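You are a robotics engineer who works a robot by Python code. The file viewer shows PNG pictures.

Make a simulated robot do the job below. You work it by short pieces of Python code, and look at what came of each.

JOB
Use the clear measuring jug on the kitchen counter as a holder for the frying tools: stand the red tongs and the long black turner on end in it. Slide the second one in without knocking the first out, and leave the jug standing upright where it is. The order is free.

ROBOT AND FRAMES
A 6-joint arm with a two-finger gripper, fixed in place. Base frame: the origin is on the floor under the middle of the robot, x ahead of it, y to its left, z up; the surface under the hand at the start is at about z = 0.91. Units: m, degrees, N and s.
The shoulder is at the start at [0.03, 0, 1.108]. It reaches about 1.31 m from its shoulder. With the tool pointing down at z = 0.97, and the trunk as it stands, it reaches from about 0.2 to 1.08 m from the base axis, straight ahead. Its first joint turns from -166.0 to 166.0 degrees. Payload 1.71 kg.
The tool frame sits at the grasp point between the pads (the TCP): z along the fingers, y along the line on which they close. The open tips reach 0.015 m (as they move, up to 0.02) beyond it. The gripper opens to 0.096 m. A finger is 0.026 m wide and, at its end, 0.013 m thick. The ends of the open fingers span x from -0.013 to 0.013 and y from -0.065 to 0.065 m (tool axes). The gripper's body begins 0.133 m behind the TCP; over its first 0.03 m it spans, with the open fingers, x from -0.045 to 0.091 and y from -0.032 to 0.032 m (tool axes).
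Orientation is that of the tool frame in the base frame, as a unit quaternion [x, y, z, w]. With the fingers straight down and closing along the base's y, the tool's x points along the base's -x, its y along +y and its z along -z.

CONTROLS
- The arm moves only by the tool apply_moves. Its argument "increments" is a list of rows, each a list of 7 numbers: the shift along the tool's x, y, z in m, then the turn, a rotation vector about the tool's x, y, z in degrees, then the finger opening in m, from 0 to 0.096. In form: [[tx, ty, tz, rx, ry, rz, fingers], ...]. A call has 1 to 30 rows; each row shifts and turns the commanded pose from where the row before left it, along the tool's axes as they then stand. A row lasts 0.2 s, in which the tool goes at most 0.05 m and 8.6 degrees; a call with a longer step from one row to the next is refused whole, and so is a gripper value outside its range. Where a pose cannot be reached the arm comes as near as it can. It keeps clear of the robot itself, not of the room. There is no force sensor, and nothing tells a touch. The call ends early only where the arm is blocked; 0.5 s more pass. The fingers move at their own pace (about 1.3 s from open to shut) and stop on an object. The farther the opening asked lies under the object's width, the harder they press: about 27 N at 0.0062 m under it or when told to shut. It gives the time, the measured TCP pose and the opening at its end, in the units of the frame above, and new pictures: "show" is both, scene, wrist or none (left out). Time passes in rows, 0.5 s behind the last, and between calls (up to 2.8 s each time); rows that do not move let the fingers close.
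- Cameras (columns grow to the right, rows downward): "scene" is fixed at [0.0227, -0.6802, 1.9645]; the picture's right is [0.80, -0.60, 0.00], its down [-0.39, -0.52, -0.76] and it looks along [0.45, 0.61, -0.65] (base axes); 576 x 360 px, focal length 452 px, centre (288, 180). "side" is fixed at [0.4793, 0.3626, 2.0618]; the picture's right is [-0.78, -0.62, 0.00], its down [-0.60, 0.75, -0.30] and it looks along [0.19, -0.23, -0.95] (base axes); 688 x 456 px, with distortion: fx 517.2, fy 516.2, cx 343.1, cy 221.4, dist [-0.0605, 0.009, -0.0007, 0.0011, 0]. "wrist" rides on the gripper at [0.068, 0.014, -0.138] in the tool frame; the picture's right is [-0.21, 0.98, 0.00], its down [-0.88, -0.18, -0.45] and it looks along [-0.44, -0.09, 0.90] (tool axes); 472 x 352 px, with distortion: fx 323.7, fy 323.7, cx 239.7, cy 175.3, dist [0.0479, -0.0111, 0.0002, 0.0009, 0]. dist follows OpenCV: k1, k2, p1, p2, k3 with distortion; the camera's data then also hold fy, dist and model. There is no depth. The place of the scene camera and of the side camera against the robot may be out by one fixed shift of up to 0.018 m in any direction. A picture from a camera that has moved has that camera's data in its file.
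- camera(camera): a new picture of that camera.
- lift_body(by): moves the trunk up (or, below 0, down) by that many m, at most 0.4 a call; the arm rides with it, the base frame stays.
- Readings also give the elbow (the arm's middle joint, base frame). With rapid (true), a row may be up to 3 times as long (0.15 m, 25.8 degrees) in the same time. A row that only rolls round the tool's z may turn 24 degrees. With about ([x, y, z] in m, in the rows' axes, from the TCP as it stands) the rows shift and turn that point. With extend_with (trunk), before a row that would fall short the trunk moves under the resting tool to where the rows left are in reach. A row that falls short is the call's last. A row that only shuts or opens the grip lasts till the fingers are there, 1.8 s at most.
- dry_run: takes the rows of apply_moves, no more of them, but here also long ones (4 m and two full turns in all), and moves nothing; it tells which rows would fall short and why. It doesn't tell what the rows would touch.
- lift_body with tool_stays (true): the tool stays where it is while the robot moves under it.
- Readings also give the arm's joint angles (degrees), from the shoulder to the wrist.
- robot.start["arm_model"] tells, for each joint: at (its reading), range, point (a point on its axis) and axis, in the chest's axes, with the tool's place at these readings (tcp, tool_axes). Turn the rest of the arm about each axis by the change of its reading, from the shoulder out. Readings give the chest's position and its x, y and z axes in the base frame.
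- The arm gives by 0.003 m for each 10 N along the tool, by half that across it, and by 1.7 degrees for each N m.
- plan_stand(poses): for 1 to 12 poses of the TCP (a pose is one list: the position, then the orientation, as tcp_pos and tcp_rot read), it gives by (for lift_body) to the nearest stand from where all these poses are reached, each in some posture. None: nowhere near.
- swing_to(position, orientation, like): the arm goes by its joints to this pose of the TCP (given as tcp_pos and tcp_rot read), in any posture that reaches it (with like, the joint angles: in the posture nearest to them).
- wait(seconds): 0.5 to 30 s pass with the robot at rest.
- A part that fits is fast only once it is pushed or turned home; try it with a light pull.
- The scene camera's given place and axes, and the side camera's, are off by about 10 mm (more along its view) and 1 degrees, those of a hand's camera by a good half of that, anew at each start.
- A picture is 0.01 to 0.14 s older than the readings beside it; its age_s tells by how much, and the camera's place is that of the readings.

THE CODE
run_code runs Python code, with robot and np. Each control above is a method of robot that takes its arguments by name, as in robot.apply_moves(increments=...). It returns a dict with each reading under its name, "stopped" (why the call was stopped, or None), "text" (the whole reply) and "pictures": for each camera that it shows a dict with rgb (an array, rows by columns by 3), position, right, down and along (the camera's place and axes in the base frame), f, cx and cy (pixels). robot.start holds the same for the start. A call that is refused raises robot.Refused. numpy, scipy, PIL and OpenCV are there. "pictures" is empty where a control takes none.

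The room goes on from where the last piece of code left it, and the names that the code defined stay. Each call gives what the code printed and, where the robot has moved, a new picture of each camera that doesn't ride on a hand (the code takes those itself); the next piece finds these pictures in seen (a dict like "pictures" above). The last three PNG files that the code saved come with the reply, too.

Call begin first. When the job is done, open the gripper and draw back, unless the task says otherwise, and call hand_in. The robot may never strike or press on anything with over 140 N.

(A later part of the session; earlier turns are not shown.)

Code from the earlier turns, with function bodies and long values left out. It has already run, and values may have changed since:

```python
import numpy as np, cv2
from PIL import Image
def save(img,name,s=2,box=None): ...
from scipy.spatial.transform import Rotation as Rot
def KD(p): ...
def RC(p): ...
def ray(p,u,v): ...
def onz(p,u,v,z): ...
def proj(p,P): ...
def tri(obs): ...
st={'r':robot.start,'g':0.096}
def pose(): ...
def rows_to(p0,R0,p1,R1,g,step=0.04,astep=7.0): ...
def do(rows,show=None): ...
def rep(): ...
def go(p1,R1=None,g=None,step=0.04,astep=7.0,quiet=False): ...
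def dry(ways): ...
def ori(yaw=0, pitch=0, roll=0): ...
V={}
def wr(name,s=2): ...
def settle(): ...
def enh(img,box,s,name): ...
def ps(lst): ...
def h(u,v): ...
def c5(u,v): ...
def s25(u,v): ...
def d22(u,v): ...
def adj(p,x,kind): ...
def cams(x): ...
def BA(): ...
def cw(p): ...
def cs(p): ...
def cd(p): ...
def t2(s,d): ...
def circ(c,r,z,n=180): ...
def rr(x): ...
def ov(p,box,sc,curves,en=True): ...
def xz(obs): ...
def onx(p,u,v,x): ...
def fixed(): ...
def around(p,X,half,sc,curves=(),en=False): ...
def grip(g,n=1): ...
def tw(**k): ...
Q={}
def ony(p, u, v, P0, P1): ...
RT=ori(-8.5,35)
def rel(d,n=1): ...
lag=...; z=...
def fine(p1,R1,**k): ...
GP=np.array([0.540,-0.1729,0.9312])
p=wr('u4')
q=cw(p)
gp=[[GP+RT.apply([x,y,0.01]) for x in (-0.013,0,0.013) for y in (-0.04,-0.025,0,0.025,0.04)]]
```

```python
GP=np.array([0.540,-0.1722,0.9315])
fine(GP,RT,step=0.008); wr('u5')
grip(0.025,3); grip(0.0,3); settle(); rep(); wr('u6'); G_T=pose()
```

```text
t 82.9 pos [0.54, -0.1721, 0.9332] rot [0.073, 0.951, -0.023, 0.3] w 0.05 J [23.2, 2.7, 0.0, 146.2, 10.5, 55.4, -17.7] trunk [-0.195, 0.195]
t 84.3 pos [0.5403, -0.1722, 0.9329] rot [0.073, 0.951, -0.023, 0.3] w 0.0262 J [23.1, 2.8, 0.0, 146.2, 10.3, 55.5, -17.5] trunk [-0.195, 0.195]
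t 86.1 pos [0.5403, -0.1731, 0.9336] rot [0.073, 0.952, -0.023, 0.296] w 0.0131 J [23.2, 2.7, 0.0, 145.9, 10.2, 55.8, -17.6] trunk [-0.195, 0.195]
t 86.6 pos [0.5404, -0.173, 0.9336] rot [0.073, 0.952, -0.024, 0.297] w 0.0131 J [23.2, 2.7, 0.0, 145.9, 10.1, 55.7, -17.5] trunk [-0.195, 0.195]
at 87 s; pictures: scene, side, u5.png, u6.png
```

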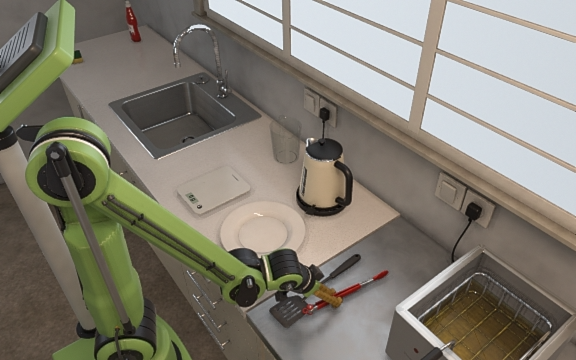

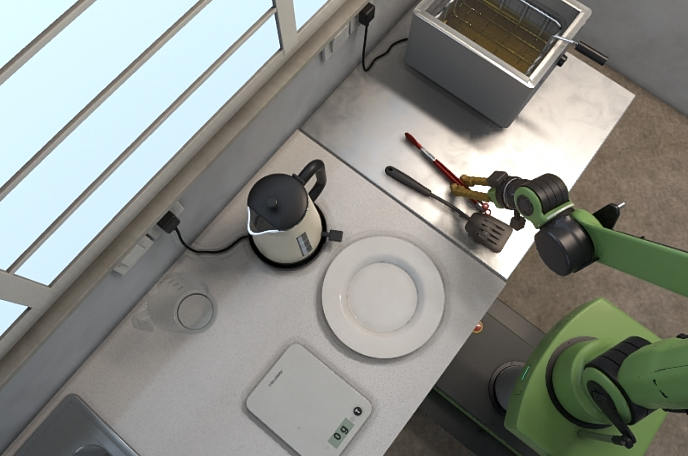

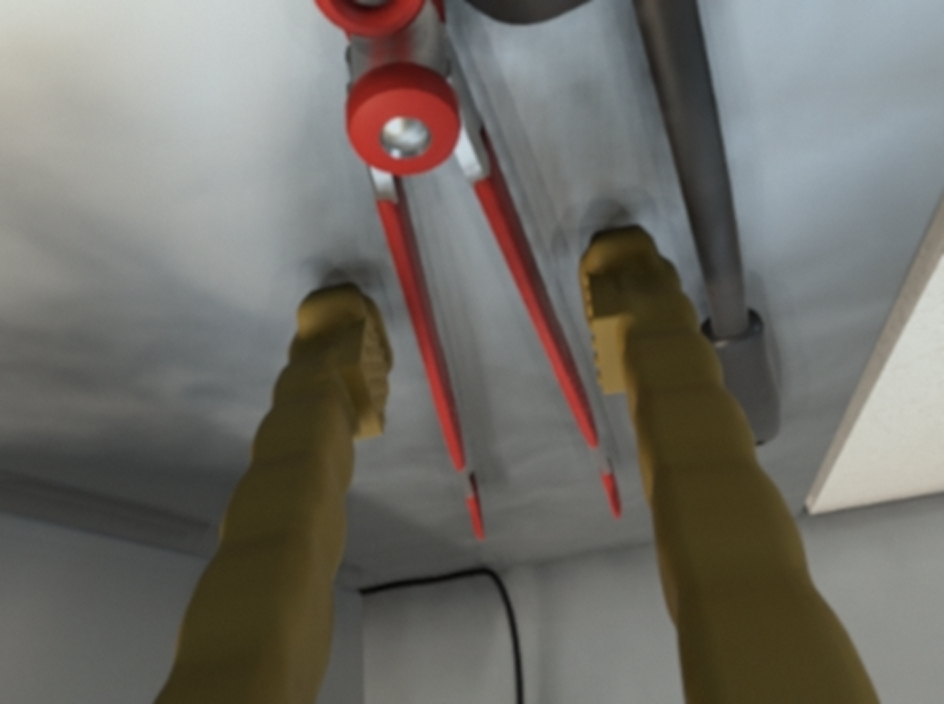

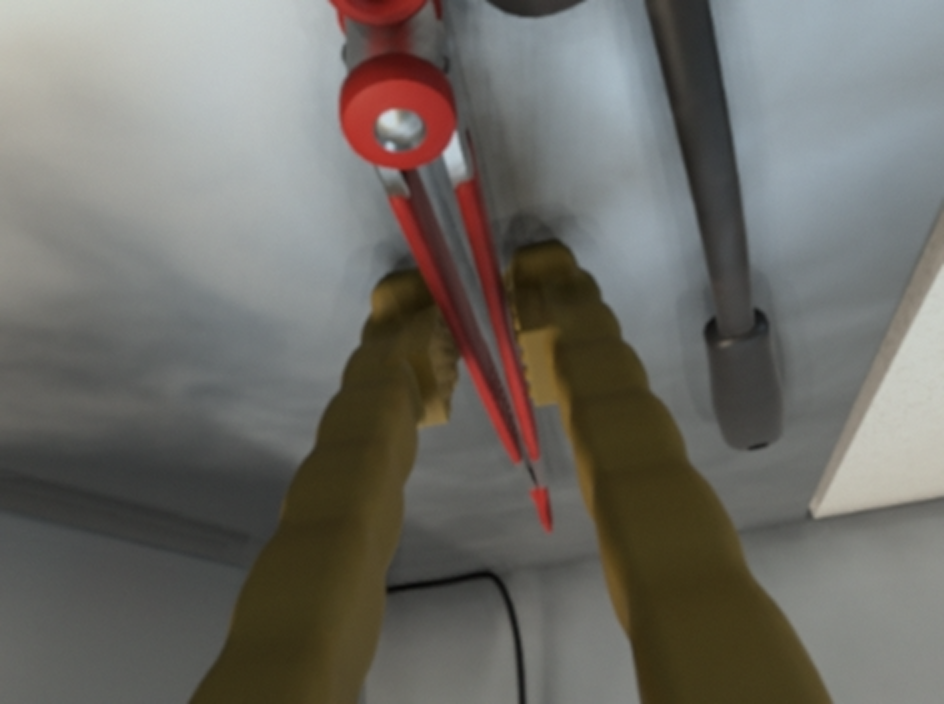

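```python
grip(0.03,3)
for i in range(3):
    rel([0,0,-0.0012]); settle(); rep()
    if pose()[0][2]<0.9313: break
grip(0.0,3); settle(); rep(); wr('u6'); G_T=pose()
```

```text
t 88.0 pos [0.5393, -0.1716, 0.9328] rot [0.073, 0.951, -0.023, 0.3] w 0.0301 J [23.3, 2.7, 0.0, 146.2, 10.4, 55.4, -17.7] trunk [-0.195, 0.195]
t 88.8 pos [0.5393, -0.1716, 0.9328] rot [0.073, 0.951, -0.023, 0.3] w 0.0301 J [23.3, 2.7, 0.0, 146.2, 10.4, 55.4, -17.7] trunk [-0.195, 0.195]
t 89.8 pos [0.5397, -0.1734, 0.9316] rot [0.073, 0.951, -0.023, 0.3] w 0.0296 J [23.3, 2.9, 0.0, 146.5, 10.5, 55.4, -17.8] trunk [-0.195, 0.195]
t 90.7 pos [0.5392, -0.1718, 0.9309] rot [0.073, 0.951, -0.023, 0.3] w 0.03 J [23.2, 3.0, 0.0, 146.7, 10.3, 55.3, -17.6] trunk [-0.195, 0.195]
t 92.6 pos [0.5388, -0.1721, 0.9304] rot [0.074, 0.95, -0.023, 0.302] w 0.0137 J [23.2, 3.0, 0.0, 146.7, 10.4, 55.3, -17.6] trunk [-0.195, 0.195]
t 93.1 pos [0.5388, -0.1721, 0.9304] rot [0.073, 0.95, -0.022, 0.302] w 0.0137 J [23.3, 3.0, 0.0, 146.7, 10.4, 55.3, -17.6] trunk [-0.195, 0.195]
at 93 s; pictures: scene, side, u6.png
```

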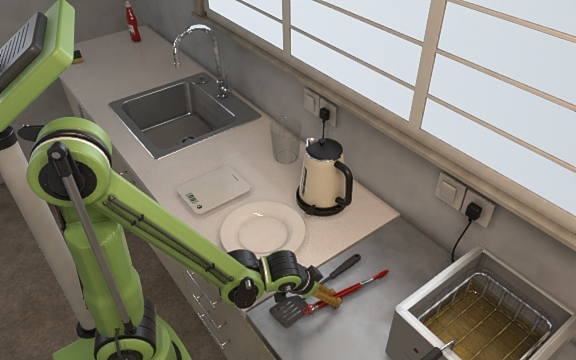

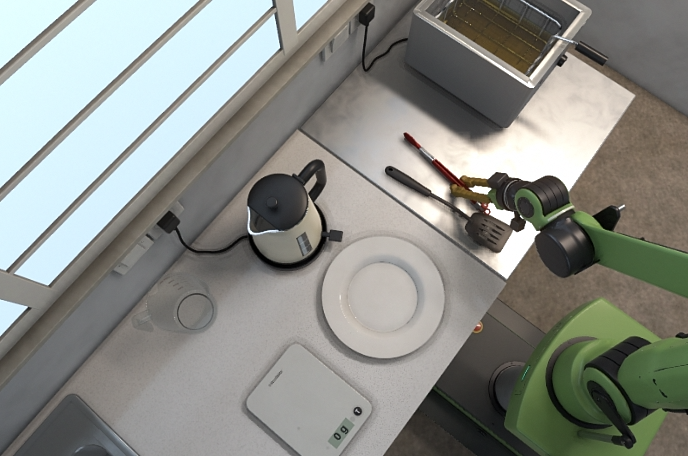

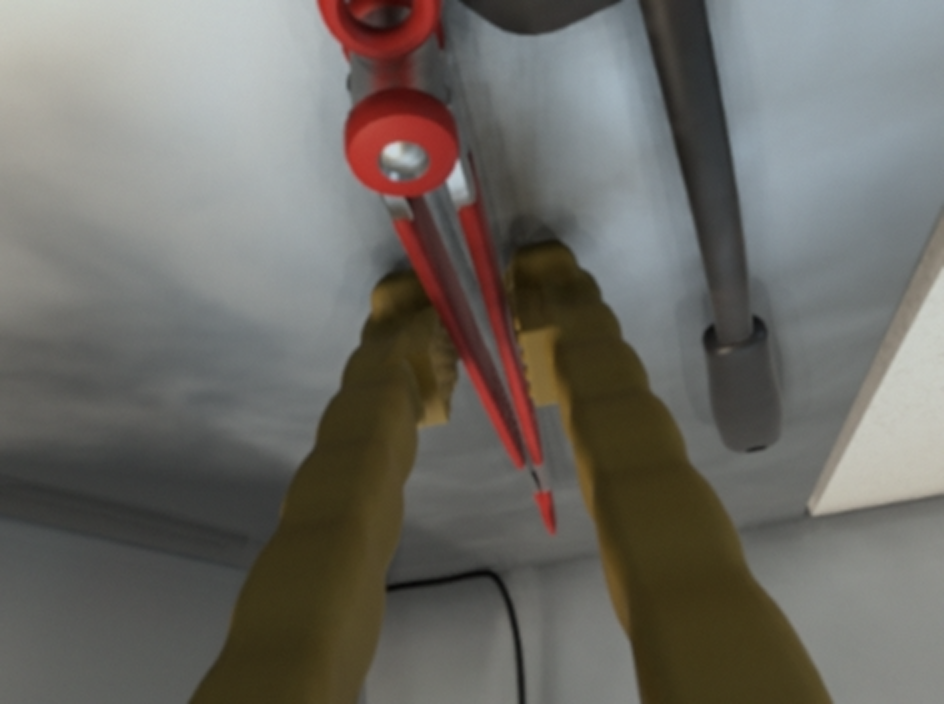

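```python
def smooth_rows(p0,R0,p1,R1,g,step,astep):
    rv=(R0.inv()*R1).as_rotvec(); d=np.array(p1)-p0
    n=int(max(2,np.ceil(1.5*np.linalg.norm(d)/step),np.ceil(1.5*np.degrees(np.linalg.norm(rv))/astep)))
    t=np.linspace(0,1,n+1); s=3*t**2-2*t**3; rows=[];R=R0
    for ds in np.diff(s):
        rows.append([*map(float,R.inv().apply(d*ds)),*map(float,np.degrees(rv*ds)),float(g)]); R=R*Rot.from_rotvec(rv*ds)
    return rows
def carry(p1,R1,step=0.025,astep=4,wmin=0.004):
    p0,R0=pose(); ok=do(smooth_rows(p0,R0,p1,R1,st['g'],step,astep)); rep()
    p,R=pose(); e=np.linalg.norm(p-p1)
    if e>0.008: print('SHORT',e); ok=False
    if st['r']['gripper_width']<wmin: print('LOST'); ok=False
    return ok
carry(G_T[0]+[0.01,-0.004,0.03],RT,step=0.01); wr('u7')
st['r']=robot.wait(seconds=8); rep(); wr('u8')
Image.fromarray(np.hstack([cv2.resize(V[n]['rgb'][0:290,140:320],None,fx=2.5,fy=2.5,interpolation=cv2.INTER_CUBIC) for n in ('u6','u7','u8')])).save('a.png')
```

```text
t 94.6 pos [0.55, -0.1755, 0.959] rot [0.073, 0.952, -0.023, 0.297] w 0.0137 J [23.2, -0.1, 0.0, 140.6, 10.2, 55.7, -17.5] trunk [-0.195, 0.195]
t 102.6 pos [0.5499, -0.1754, 0.9588] rot [0.073, 0.952, -0.023, 0.297] w 0.0137 J [23.2, -0.1, 0.0, 140.7, 10.2, 55.7, -17.5] trunk [-0.195, 0.195]
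at 103 s; pictures: scene, side, u7.png, u8.png, a.png
```

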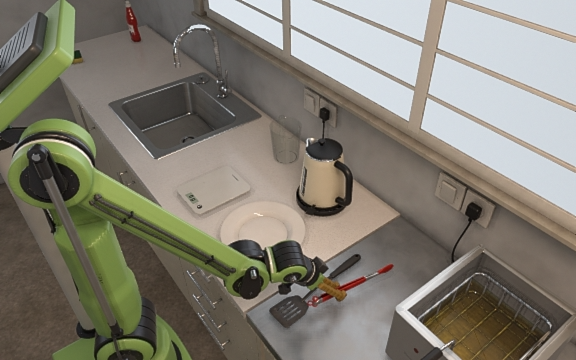

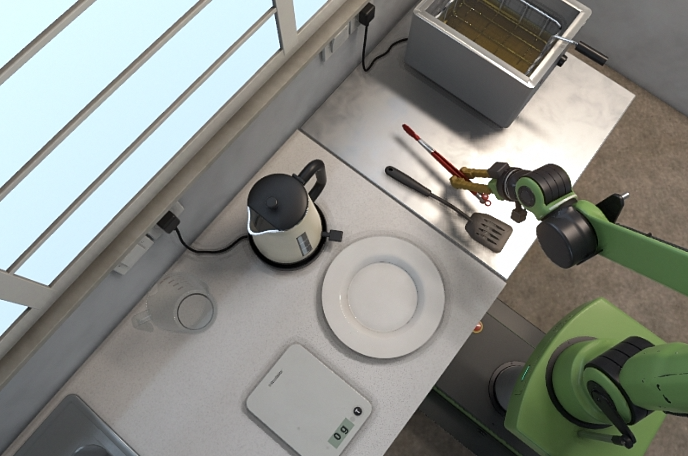

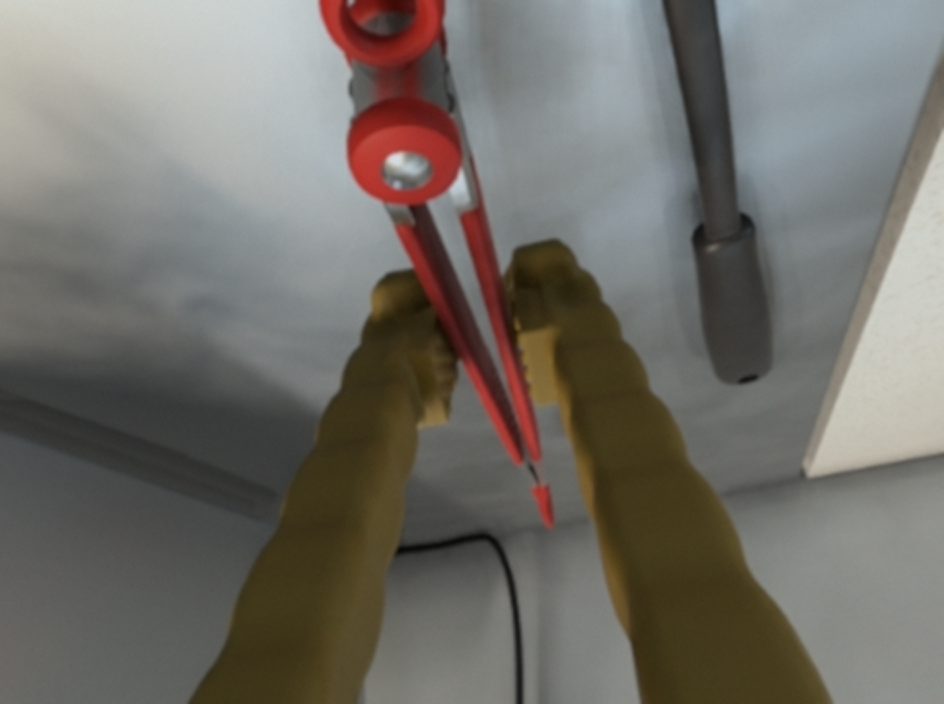

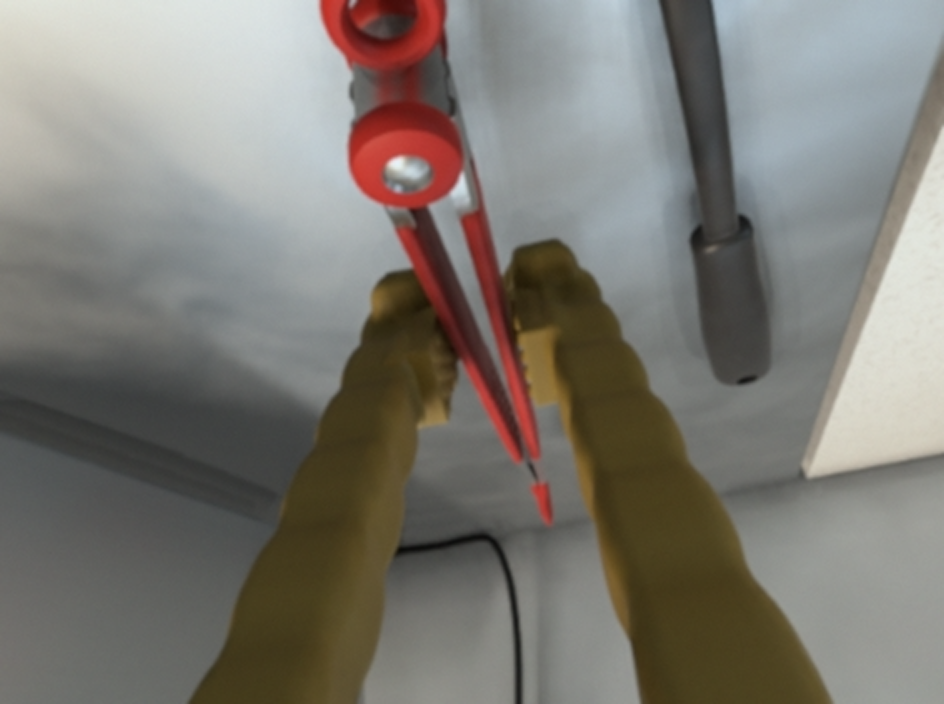

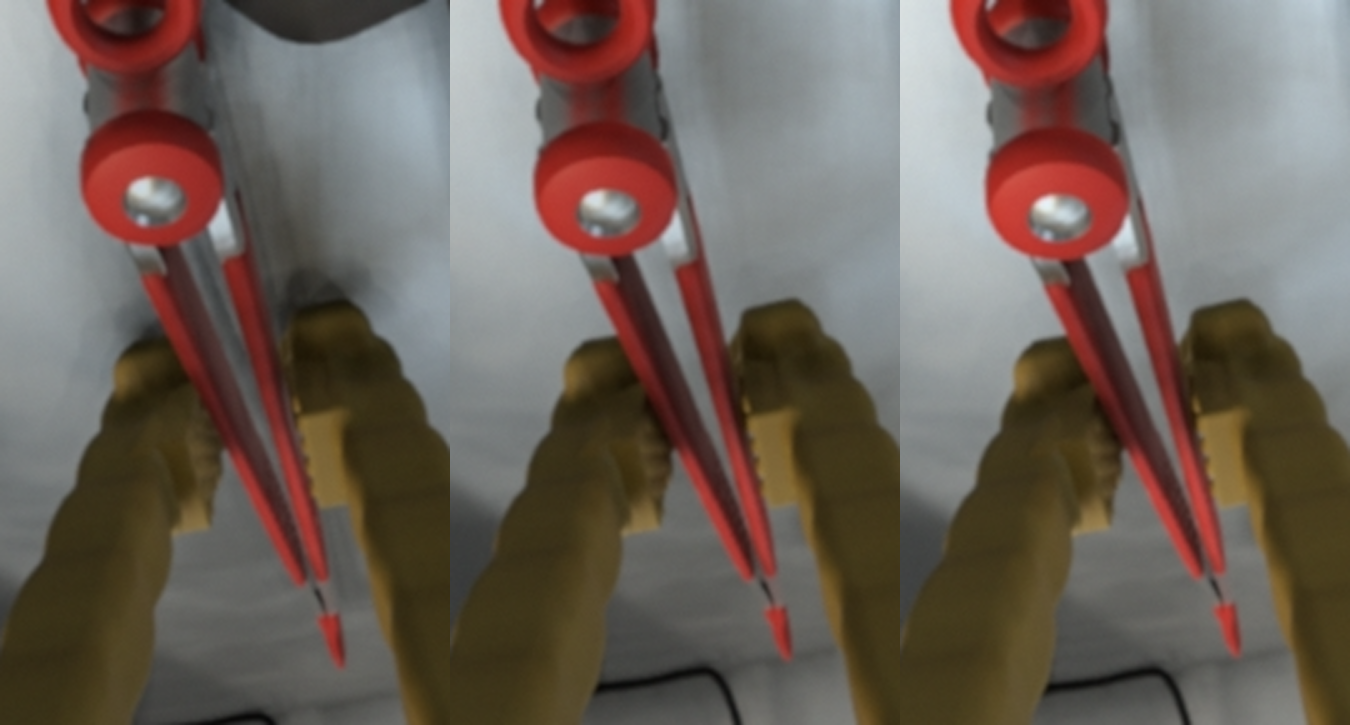

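```python
if carry([0.64,-0.175,1.02],ori(-5,28)):
    st['r']=robot.lift_body(by=0.15); rep()
    ways=[([0.63,-0.10,1.30],ori(30,0)),([0.60,0.10,1.34],ori(90,-15)),([0.68,0.36,1.31],ori(100,-34))]
    dry(ways+[([0.85,0.35,1.26],ori(100,-34)),([0.84,0.385,1.09],ori(100,-34))])
wr('u9')
```

```text
t 104.4 pos [0.6404, -0.175, 1.0189] rot [0.04, 0.969, -0.01, 0.244] w 0.0137 J [19.4, 3.7, 0.0, 127.1, 8.1, 61.9, -16.7] trunk [-0.195, 0.195]
t 106.7 pos [0.6404, -0.175, 1.1705] rot [0.04, 0.969, -0.011, 0.242] w 0.0137 J [19.4, 3.3, 0.0, 126.8, 8.0, 62.1, -16.7] trunk [-0.345, 0.045]
every row is in reach
at 107 s; pictures: scene, side, u9.png
```

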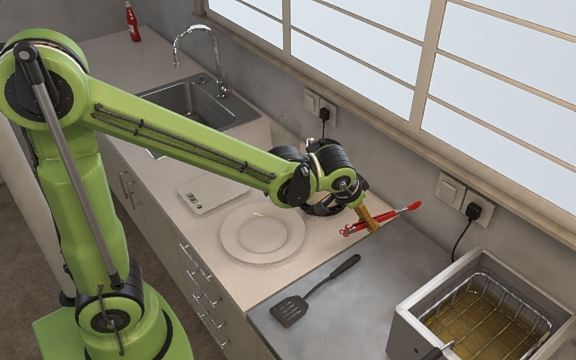

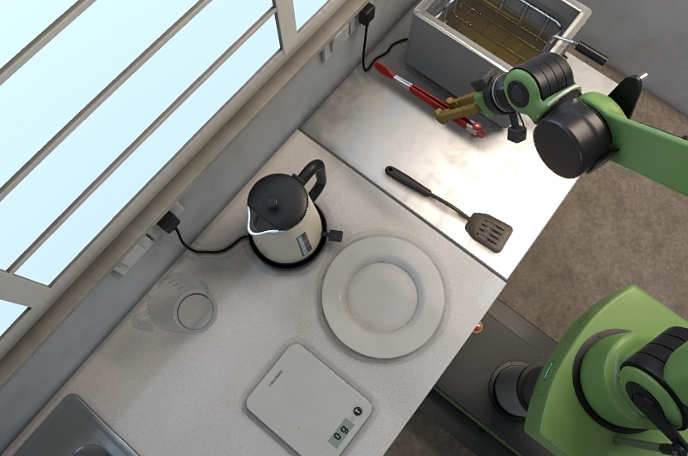

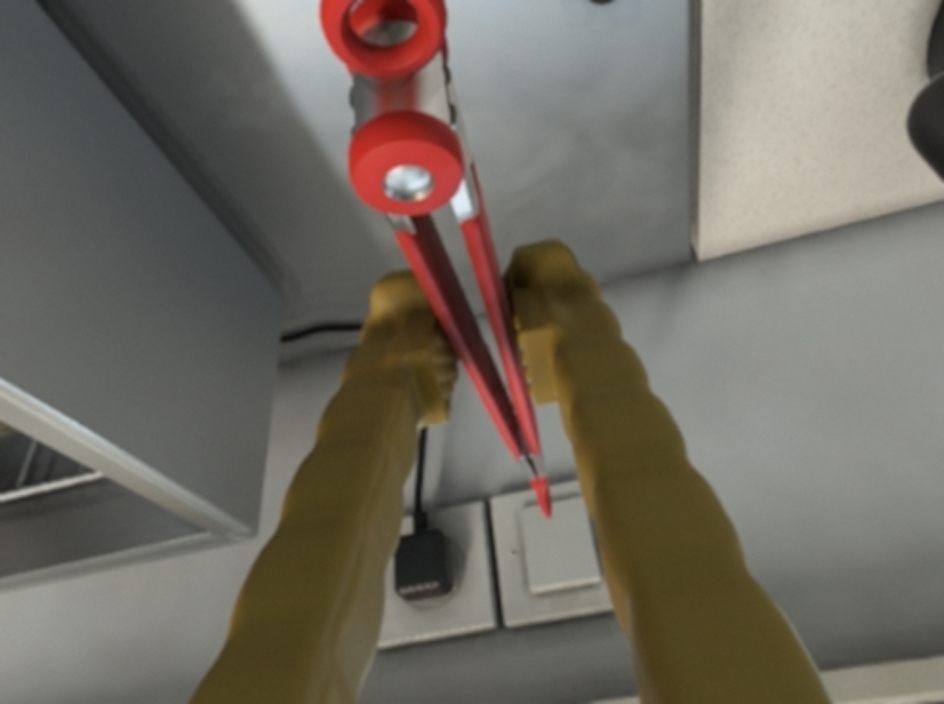

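```python
for p1,R1 in ways:
    if not carry(p1,R1,step=0.03,astep=6): break
settle(); wr('v1'); s_,d_=fixed(); V['S1']=s_;V['D1']=d_; p0,R0=pose()
tipT=G_T[1].inv().apply((Q['tipA']+Q['tipB'])/2*[1,1,0]+[0.002,0,0.9215]-G_T[0]); print(tipT)
pts=[[p0+R0.apply(tipT),p0]]
Image.fromarray(np.hstack([around(s_,p0+[0,0,-0.06],70,5,pts),around(d_,p0+[0,0,-0.06],70,5,pts)])).save('a.png')
print(proj(cw(V['v1']),pts[0][0])*2)
```

```text
t 109.5 pos [0.6296, -0.1024, 1.2995] rot [-0.259, 0.966, 0.0, 0.001] w 0.0137 J [10.0, 4.2, 0.0, 104.4, 0.3, 88.9, -40.0] trunk [-0.345, 0.045]
t 113.2 pos [0.5999, 0.1013, 1.3396] rot [-0.7, 0.702, -0.091, -0.093] w 0.0137 J [-16.9, 2.0, 0.0, 100.5, -14.5, 93.6, -73.2] trunk [-0.345, 0.045]
t 116.6 pos [0.6793, 0.3592, 1.3094] rot [0.733, -0.615, 0.223, 0.186] w 0.0137 J [-39.7, 27.2, 0.0, 101.6, -30.6, 105.3, -64.3] trunk [-0.345, 0.045]
[-0.1512  0.0005  0.1178]
[[544.8195 505.8757]]
at 117 s; pictures: scene, side, v1.png, a.png
```

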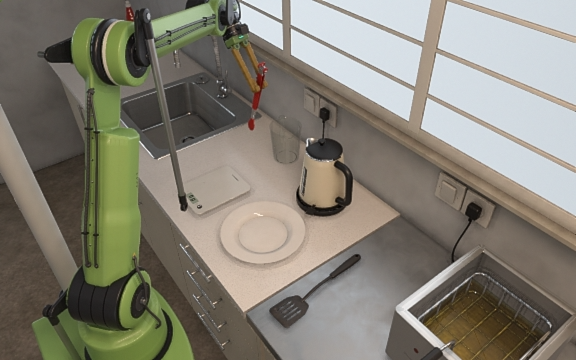

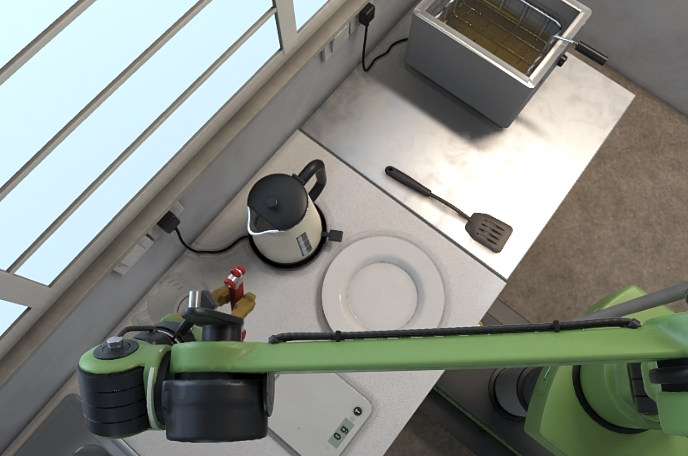

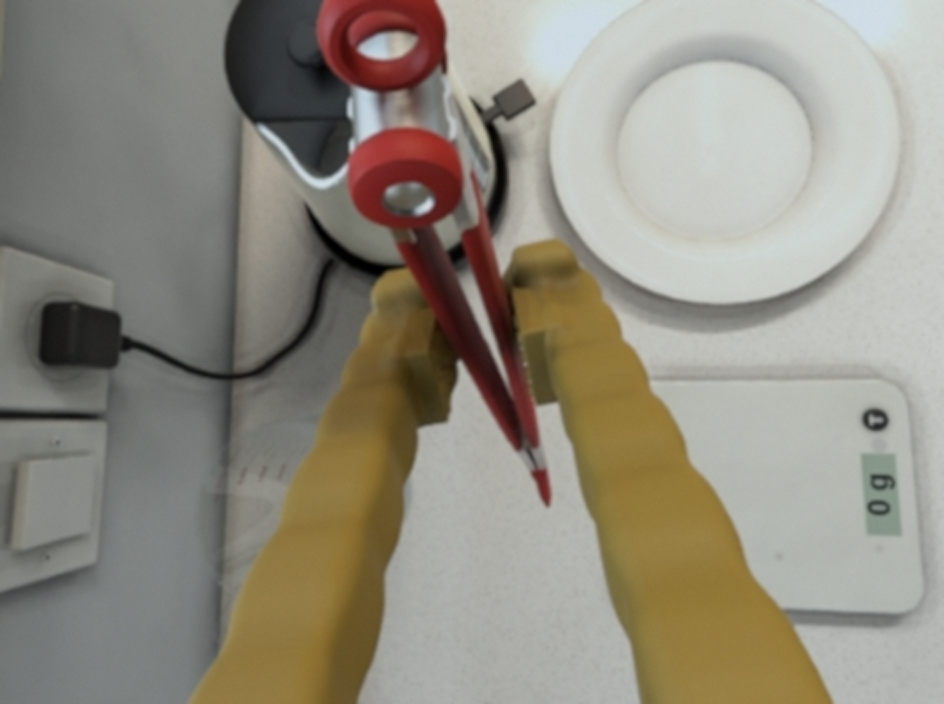

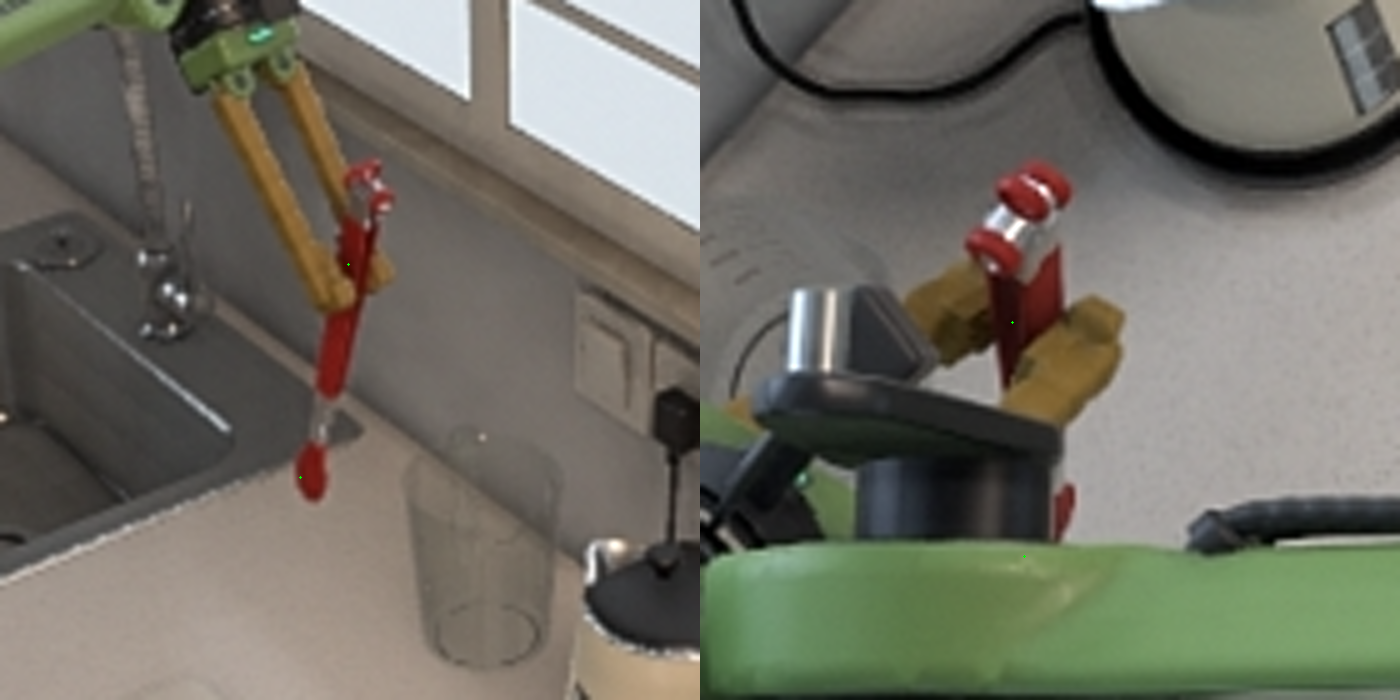

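```python
def cropxy(p,X,half,sc,u,v):
    a,b=proj(p,X)[0]; H,W=p['rgb'].shape[:2]
    x0=int(np.clip(a-half,0,W-2*half)); y0=int(np.clip(b-half,0,H-2*half)); return x0+u/sc,y0+v/sc
def intool(p,uv,ytool=0.0):
    p0,R0=pose(); o,d=ray(p,*uv); n=R0.apply([0,1,0]); X=o+d*(((p0-o)@n+ytool)/(d@n)); return R0.inv().apply(X-p0)
tip=intool(s_,cropxy(s_,p0+[0,0,-0.06],70,5,311,501)); print('tip',tip,np.linalg.norm(tip))
print('ring',intool(s_,cropxy(s_,p0+[0,0,-0.06],70,5,373,166)))
# rotate the original tip about the grip by the pivot seen in the wrist picture
gc=np.array([0.0,0,0.010])
for a in (3,4,5): 
    print(a,gc+Rot.from_euler('y',a,degrees=True).apply(tipT-gc))
```

```text
tip [-0.1528 -0.      0.1354] 0.20413038563079933
ring [ 0.0633 -0.     -0.0462]
3 [-0.1453  0.0005  0.1256]
4 [-0.1433  0.0005  0.1281]
5 [-0.1412  0.0005  0.1306]
at 117 s; pictures: none, as the robot has not moved
```

```python
tipT=np.array([-0.145,0.0005,0.130]); RI=ori(98,-32)
JC=np.array([0.8325,0.4365]); dH=np.array([np.cos(np.radians(278)),np.sin(np.radians(278))])
def tcp_for(foot,R,v): return np.array(foot)-R.apply(v)
F=JC-0.008*dH
print(tcp_for([*F,0.916],RI,tipT))
dry([(tcp_for([*F,1.10],RI,tipT),RI),(tcp_for([*F,0.912],RI,tipT),RI)])
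carry(tcp_for([*F,1.095],RI,tipT),RI); settle()
jugc=[circ(JC,0.0584,1.052,60),circ(JC,0.039,0.905,40)]
def look(name,extra=(),X=None):
    p=wr(name); s_,d_=fixed(); p0,R0=pose()
    X=np.array([*JC,1.04]) if X is None else X
    Image.fromarray(ov(cw(p),(0,0,472,352),2,jugc+list(extra),False)).save(name+'.png')
    Image.fromarray(np.hstack([around(s_,X,70,5,list(extra)+jugc),around(d_,X,70,5,list(extra)+jugc)])).save('a.png')
    return p,s_,d_
p0,R0=pose(); p,s_,d_=look('v2',[[p0+R0.apply(tipT)]])
```

```text
[0.8394 0.3909 1.1031]
every row is in reach
t 119.5 pos [0.8408, 0.3924, 1.2843] rot [0.725, -0.631, 0.211, 0.181] w 0.0137 J [-34.4, 47.3, 0.0, 90.7, -29.9, 102.8, -66.8] trunk [-0.345, 0.045]
at 120 s; pictures: scene, side, v2.png, a.png
```

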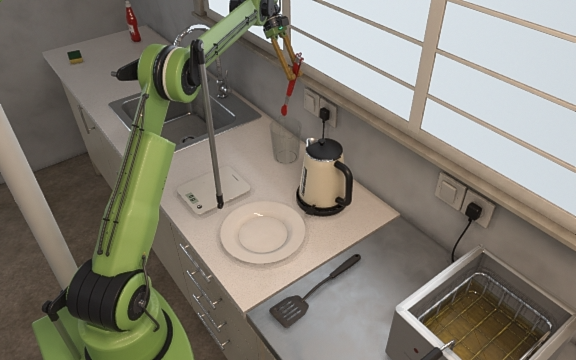

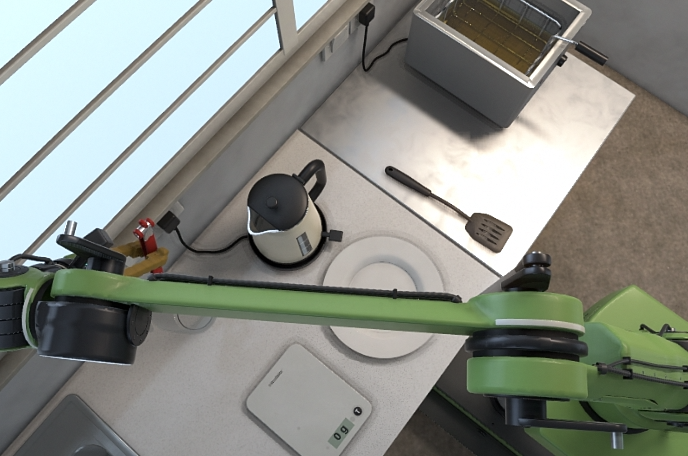

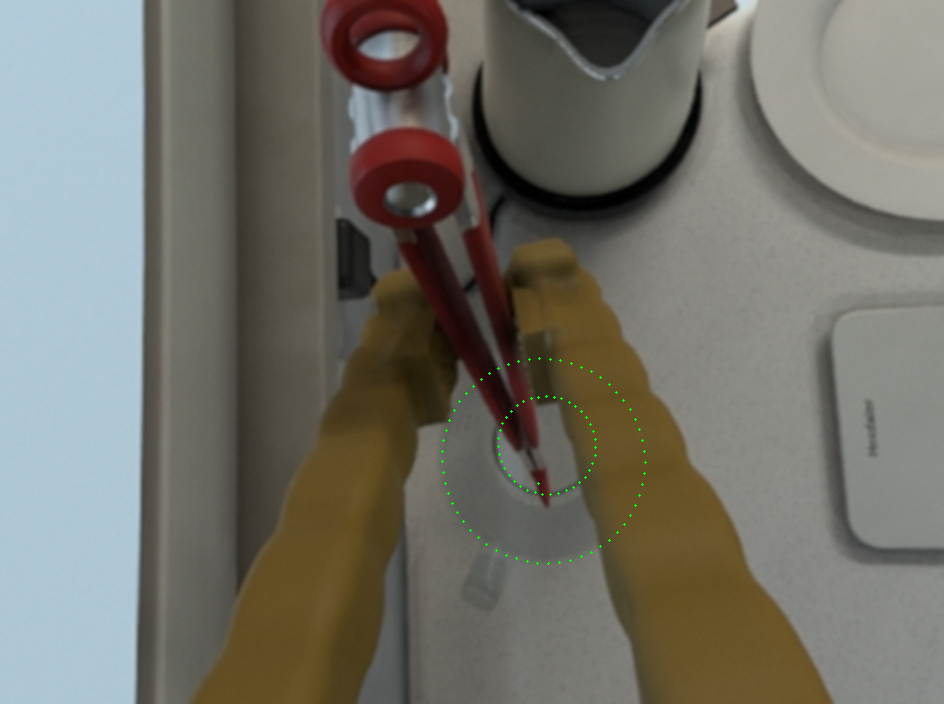

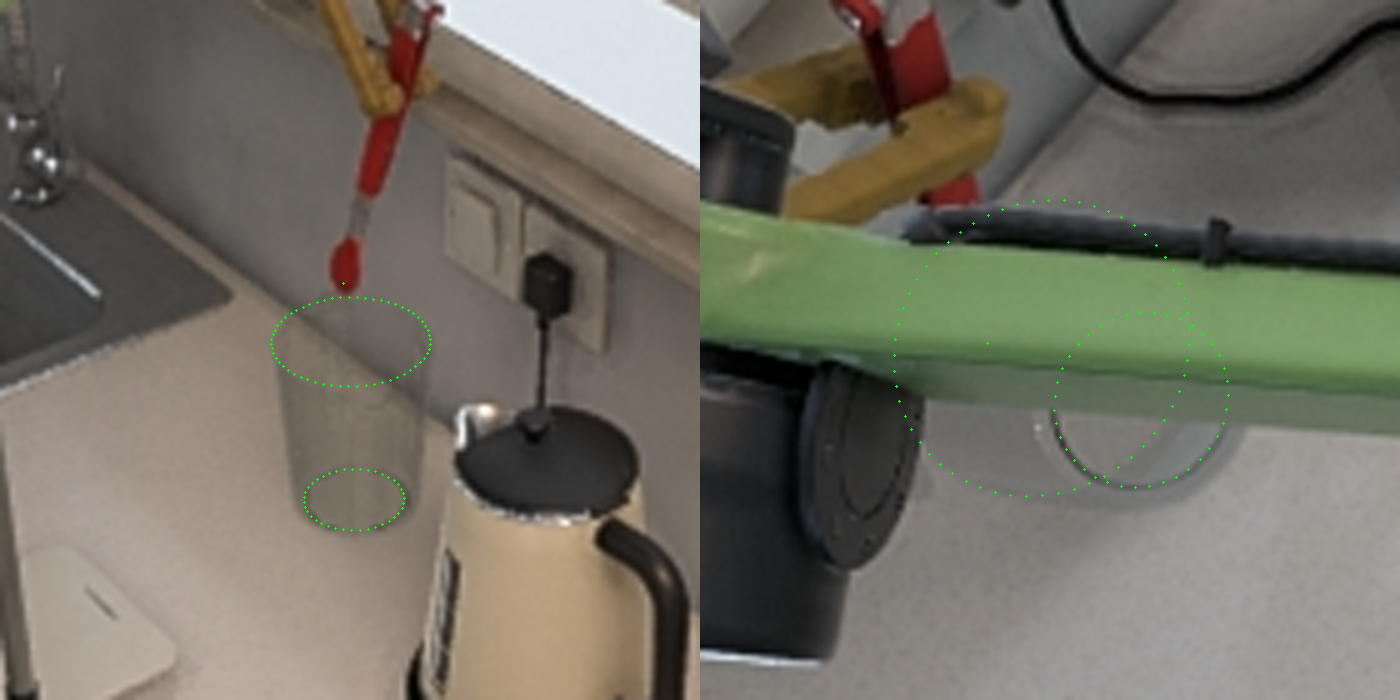

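```python
q=cw(V['v2']); print('sill',onz(q,322/2,250/2,1.225),onz(q,322/2,250/2,1.21),'frame',onz(q,237/2,300/2,1.225)); print('elbow',st['r']['elbow'])
carry(tcp_for([*F,1.01],RI,tipT),RI,step=0.015); print('elbow',st['r']['elbow'])
carry(tcp_for([*F,0.945],RI,tipT),RI,step=0.012); settle(); print('elbow',st['r']['elbow'])
p0,R0=pose(); p,s_,d_=look('v3',[[p0+R0.apply(tipT)]])
```

```text
sill [0.8984 0.3509 1.225 ] [0.904  0.3469 1.21  ] frame [0.9287 0.3665 1.225 ]
elbow [0.3339, 0.2049, 1.5127]
t 122.1 pos [0.8367, 0.3902, 1.1959] rot [0.727, -0.63, 0.207, 0.181] w 0.0137 J [-34.2, 48.6, 0.0, 100.6, -29.6, 102.9, -67.1] trunk [-0.345, 0.045]
elbow [0.3377, 0.2085, 1.5075]
t 124.1 pos [0.8393, 0.3928, 1.1319] rot [0.727, -0.63, 0.206, 0.181] w 0.0137 J [-34.2, 51.3, 0.0, 106.5, -29.6, 102.9, -67.1] trunk [-0.345, 0.045]
elbow [0.3536, 0.2188, 1.4909]
at 125 s; pictures: scene, side, v3.png, a.png
```

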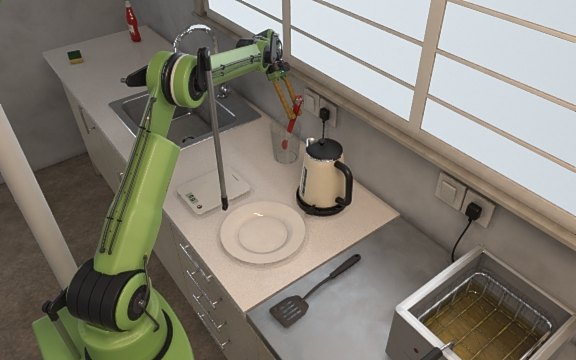

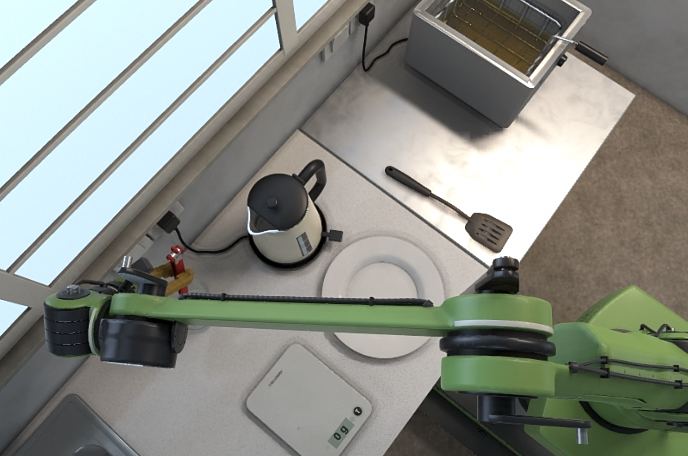

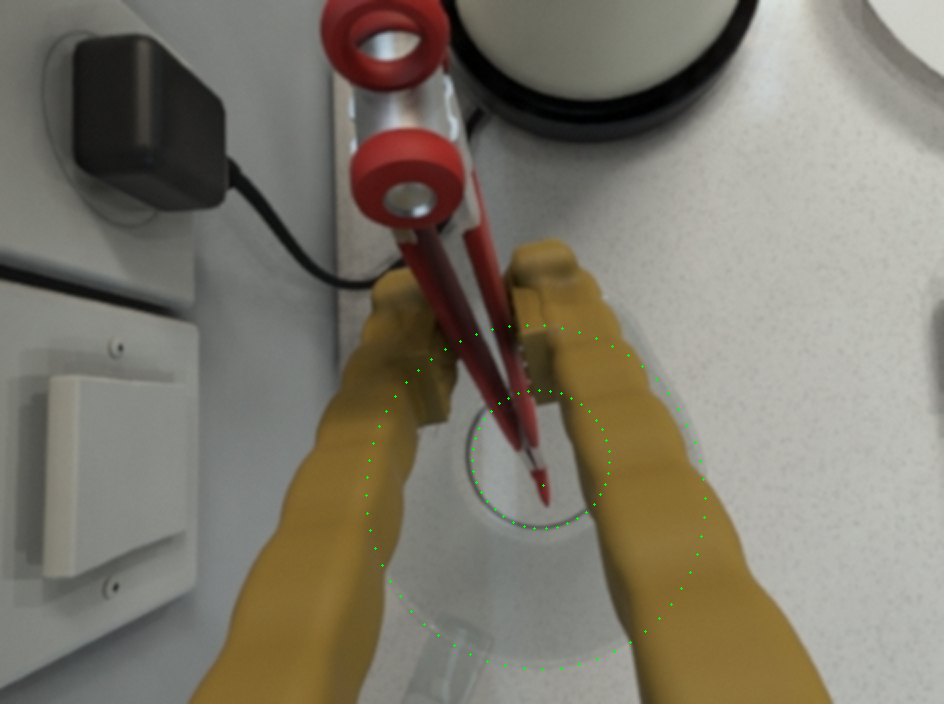

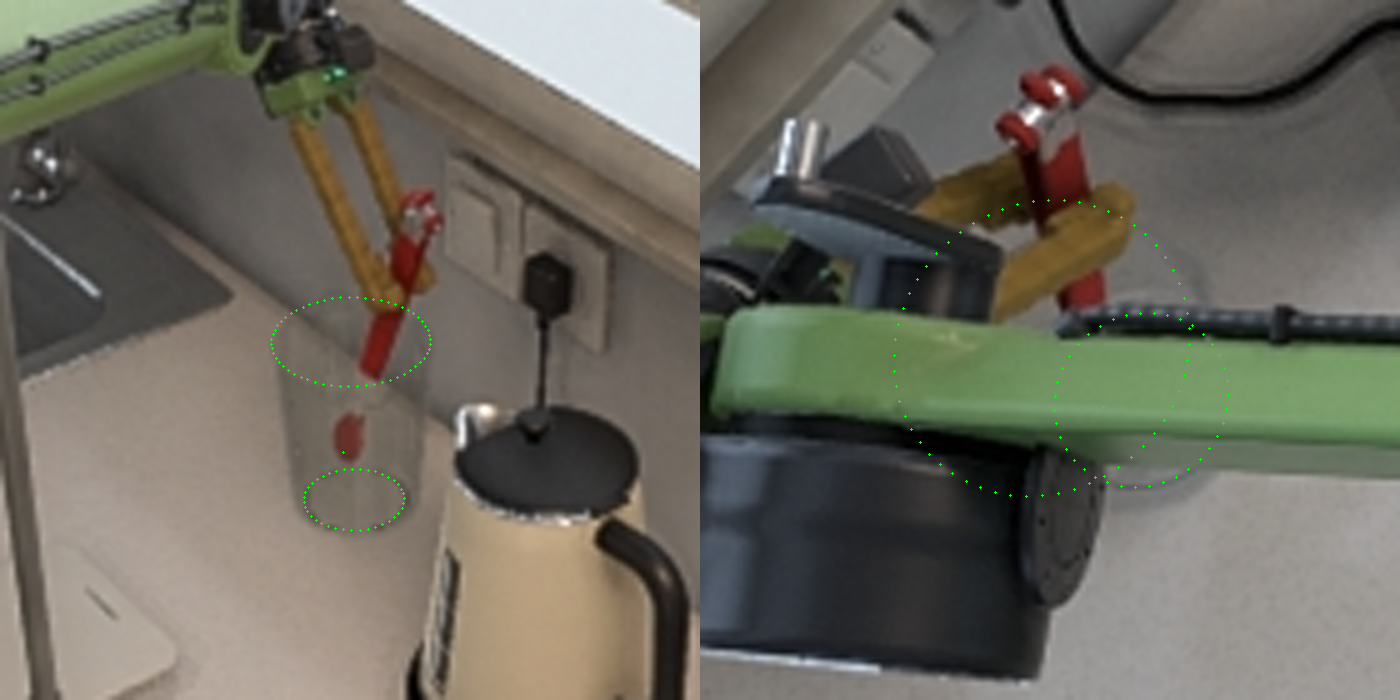

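```python
def shift(ref,cur,box):
    x0,y0,x1,y1=box; m=12
    a=cv2.resize(ref[y0:y1,x0:x1],None,fx=4,fy=4,interpolation=cv2.INTER_CUBIC)
    b=cv2.resize(cur[max(0,y0-m):y1+m,x0-m:x1+m],None,fx=4,fy=4,interpolation=cv2.INTER_CUBIC)
    r=cv2.matchTemplate(b,a,cv2.TM_CCOEFF_NORMED); _,mx,_,l=cv2.minMaxLoc(r); return l[0]/4-m,l[1]/4-(y0-max(0,y0-m)),round(mx,2)
ref=V['v3']['rgb']; box=(180,68,228,112)
F=F+[0.002,0]
carry(tcp_for([*F,0.926],RI,tipT),RI,step=0.008); settle()
for i in range(6):
    cur=robot.camera(camera='wrist')['pictures']['wrist']['rgb']; p0,R0=pose(); sh=shift(ref,cur,box)
    print(i,p0+R0.apply(tipT),sh,st['r']['gripper_width'])
    if abs(sh[1])>=1.0 or (p0+R0.apply(tipT))[2]<0.9115: break
    rel([0,0,-0.003]); settle()
p0,R0=pose(); p,s_,d_=look('v4',[[p0+R0.apply(tipT)]])
```

```text
t 125.8 pos [0.8423, 0.3893, 1.1137] rot [0.723, -0.633, 0.21, 0.181] w 0.0137 J [-34.0, 52.3, 0.0, 108.2, -30.0, 103.0, -66.7] trunk [-0.345, 0.045]
0 [0.8351 0.4423 0.9268] (0.0, 0.0, 1.0) 0.0137
1 [0.8361 0.4422 0.9229] (-0.25, 0.0, 0.99) 0.0137
2 [0.8362 0.4435 0.9209] (-0.25, 0.0, 0.99) 0.0137
3 [0.8349 0.4407 0.9192] (-0.25, -2.0, 0.99) 0.0137
at 129 s; pictures: scene, side, v4.png, a.png
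```

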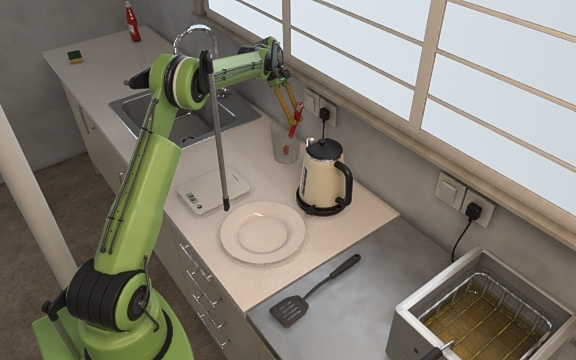

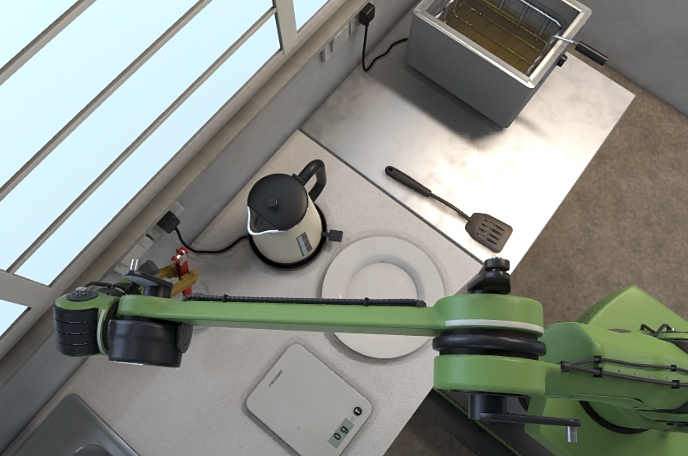

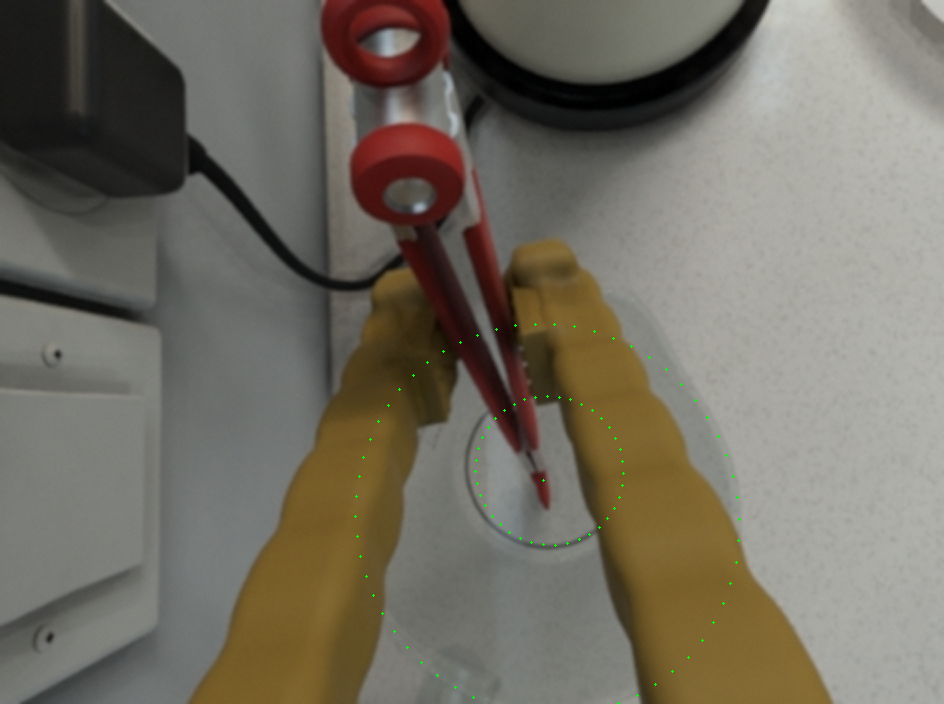

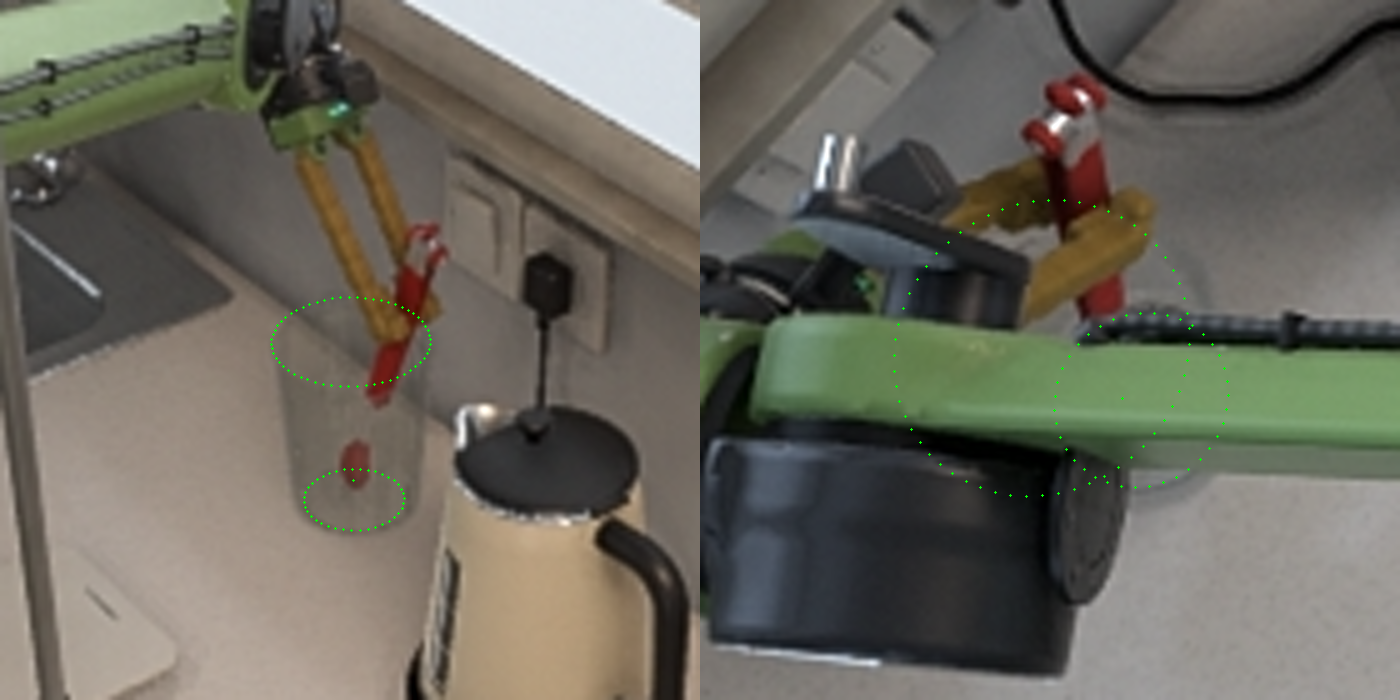

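```python
rel([0,0,0.001]); grip(0.012,2); grip(0.024,4); wr('v5'); grip(0.04,4); grip(0.056,3); settle()
p,s_,d_=look('v6')
```

```text
t 131.3 pos [0.8428, 0.3896, 1.1059] rot [0.723, -0.633, 0.208, 0.18] w 0.0139 J [-34.0, 52.6, 0.0, 108.8, -29.7, 102.8, -66.7] trunk [-0.345, 0.045]
t 133.2 pos [0.842, 0.3893, 1.106] rot [0.724, -0.632, 0.207, 0.183] w 0.0256 J [-34.0, 52.8, 0.0, 108.6, -29.7, 103.1, -66.9] trunk [-0.345, 0.045]
t 134.8 pos [0.8427, 0.3911, 1.1058] rot [0.724, -0.632, 0.209, 0.182] w 0.0402 J [-34.1, 52.8, 0.0, 108.7, -29.8, 103.0, -66.9] trunk [-0.345, 0.045]
t 135.6 pos [0.843, 0.3912, 1.1063] rot [0.724, -0.632, 0.207, 0.183] w 0.0558 J [-34.0, 52.9, 0.0, 108.6, -29.7, 103.1, -67.0] trunk [-0.345, 0.045]
at 136 s; pictures: scene, side, v5.png, v6.png, a.png
```

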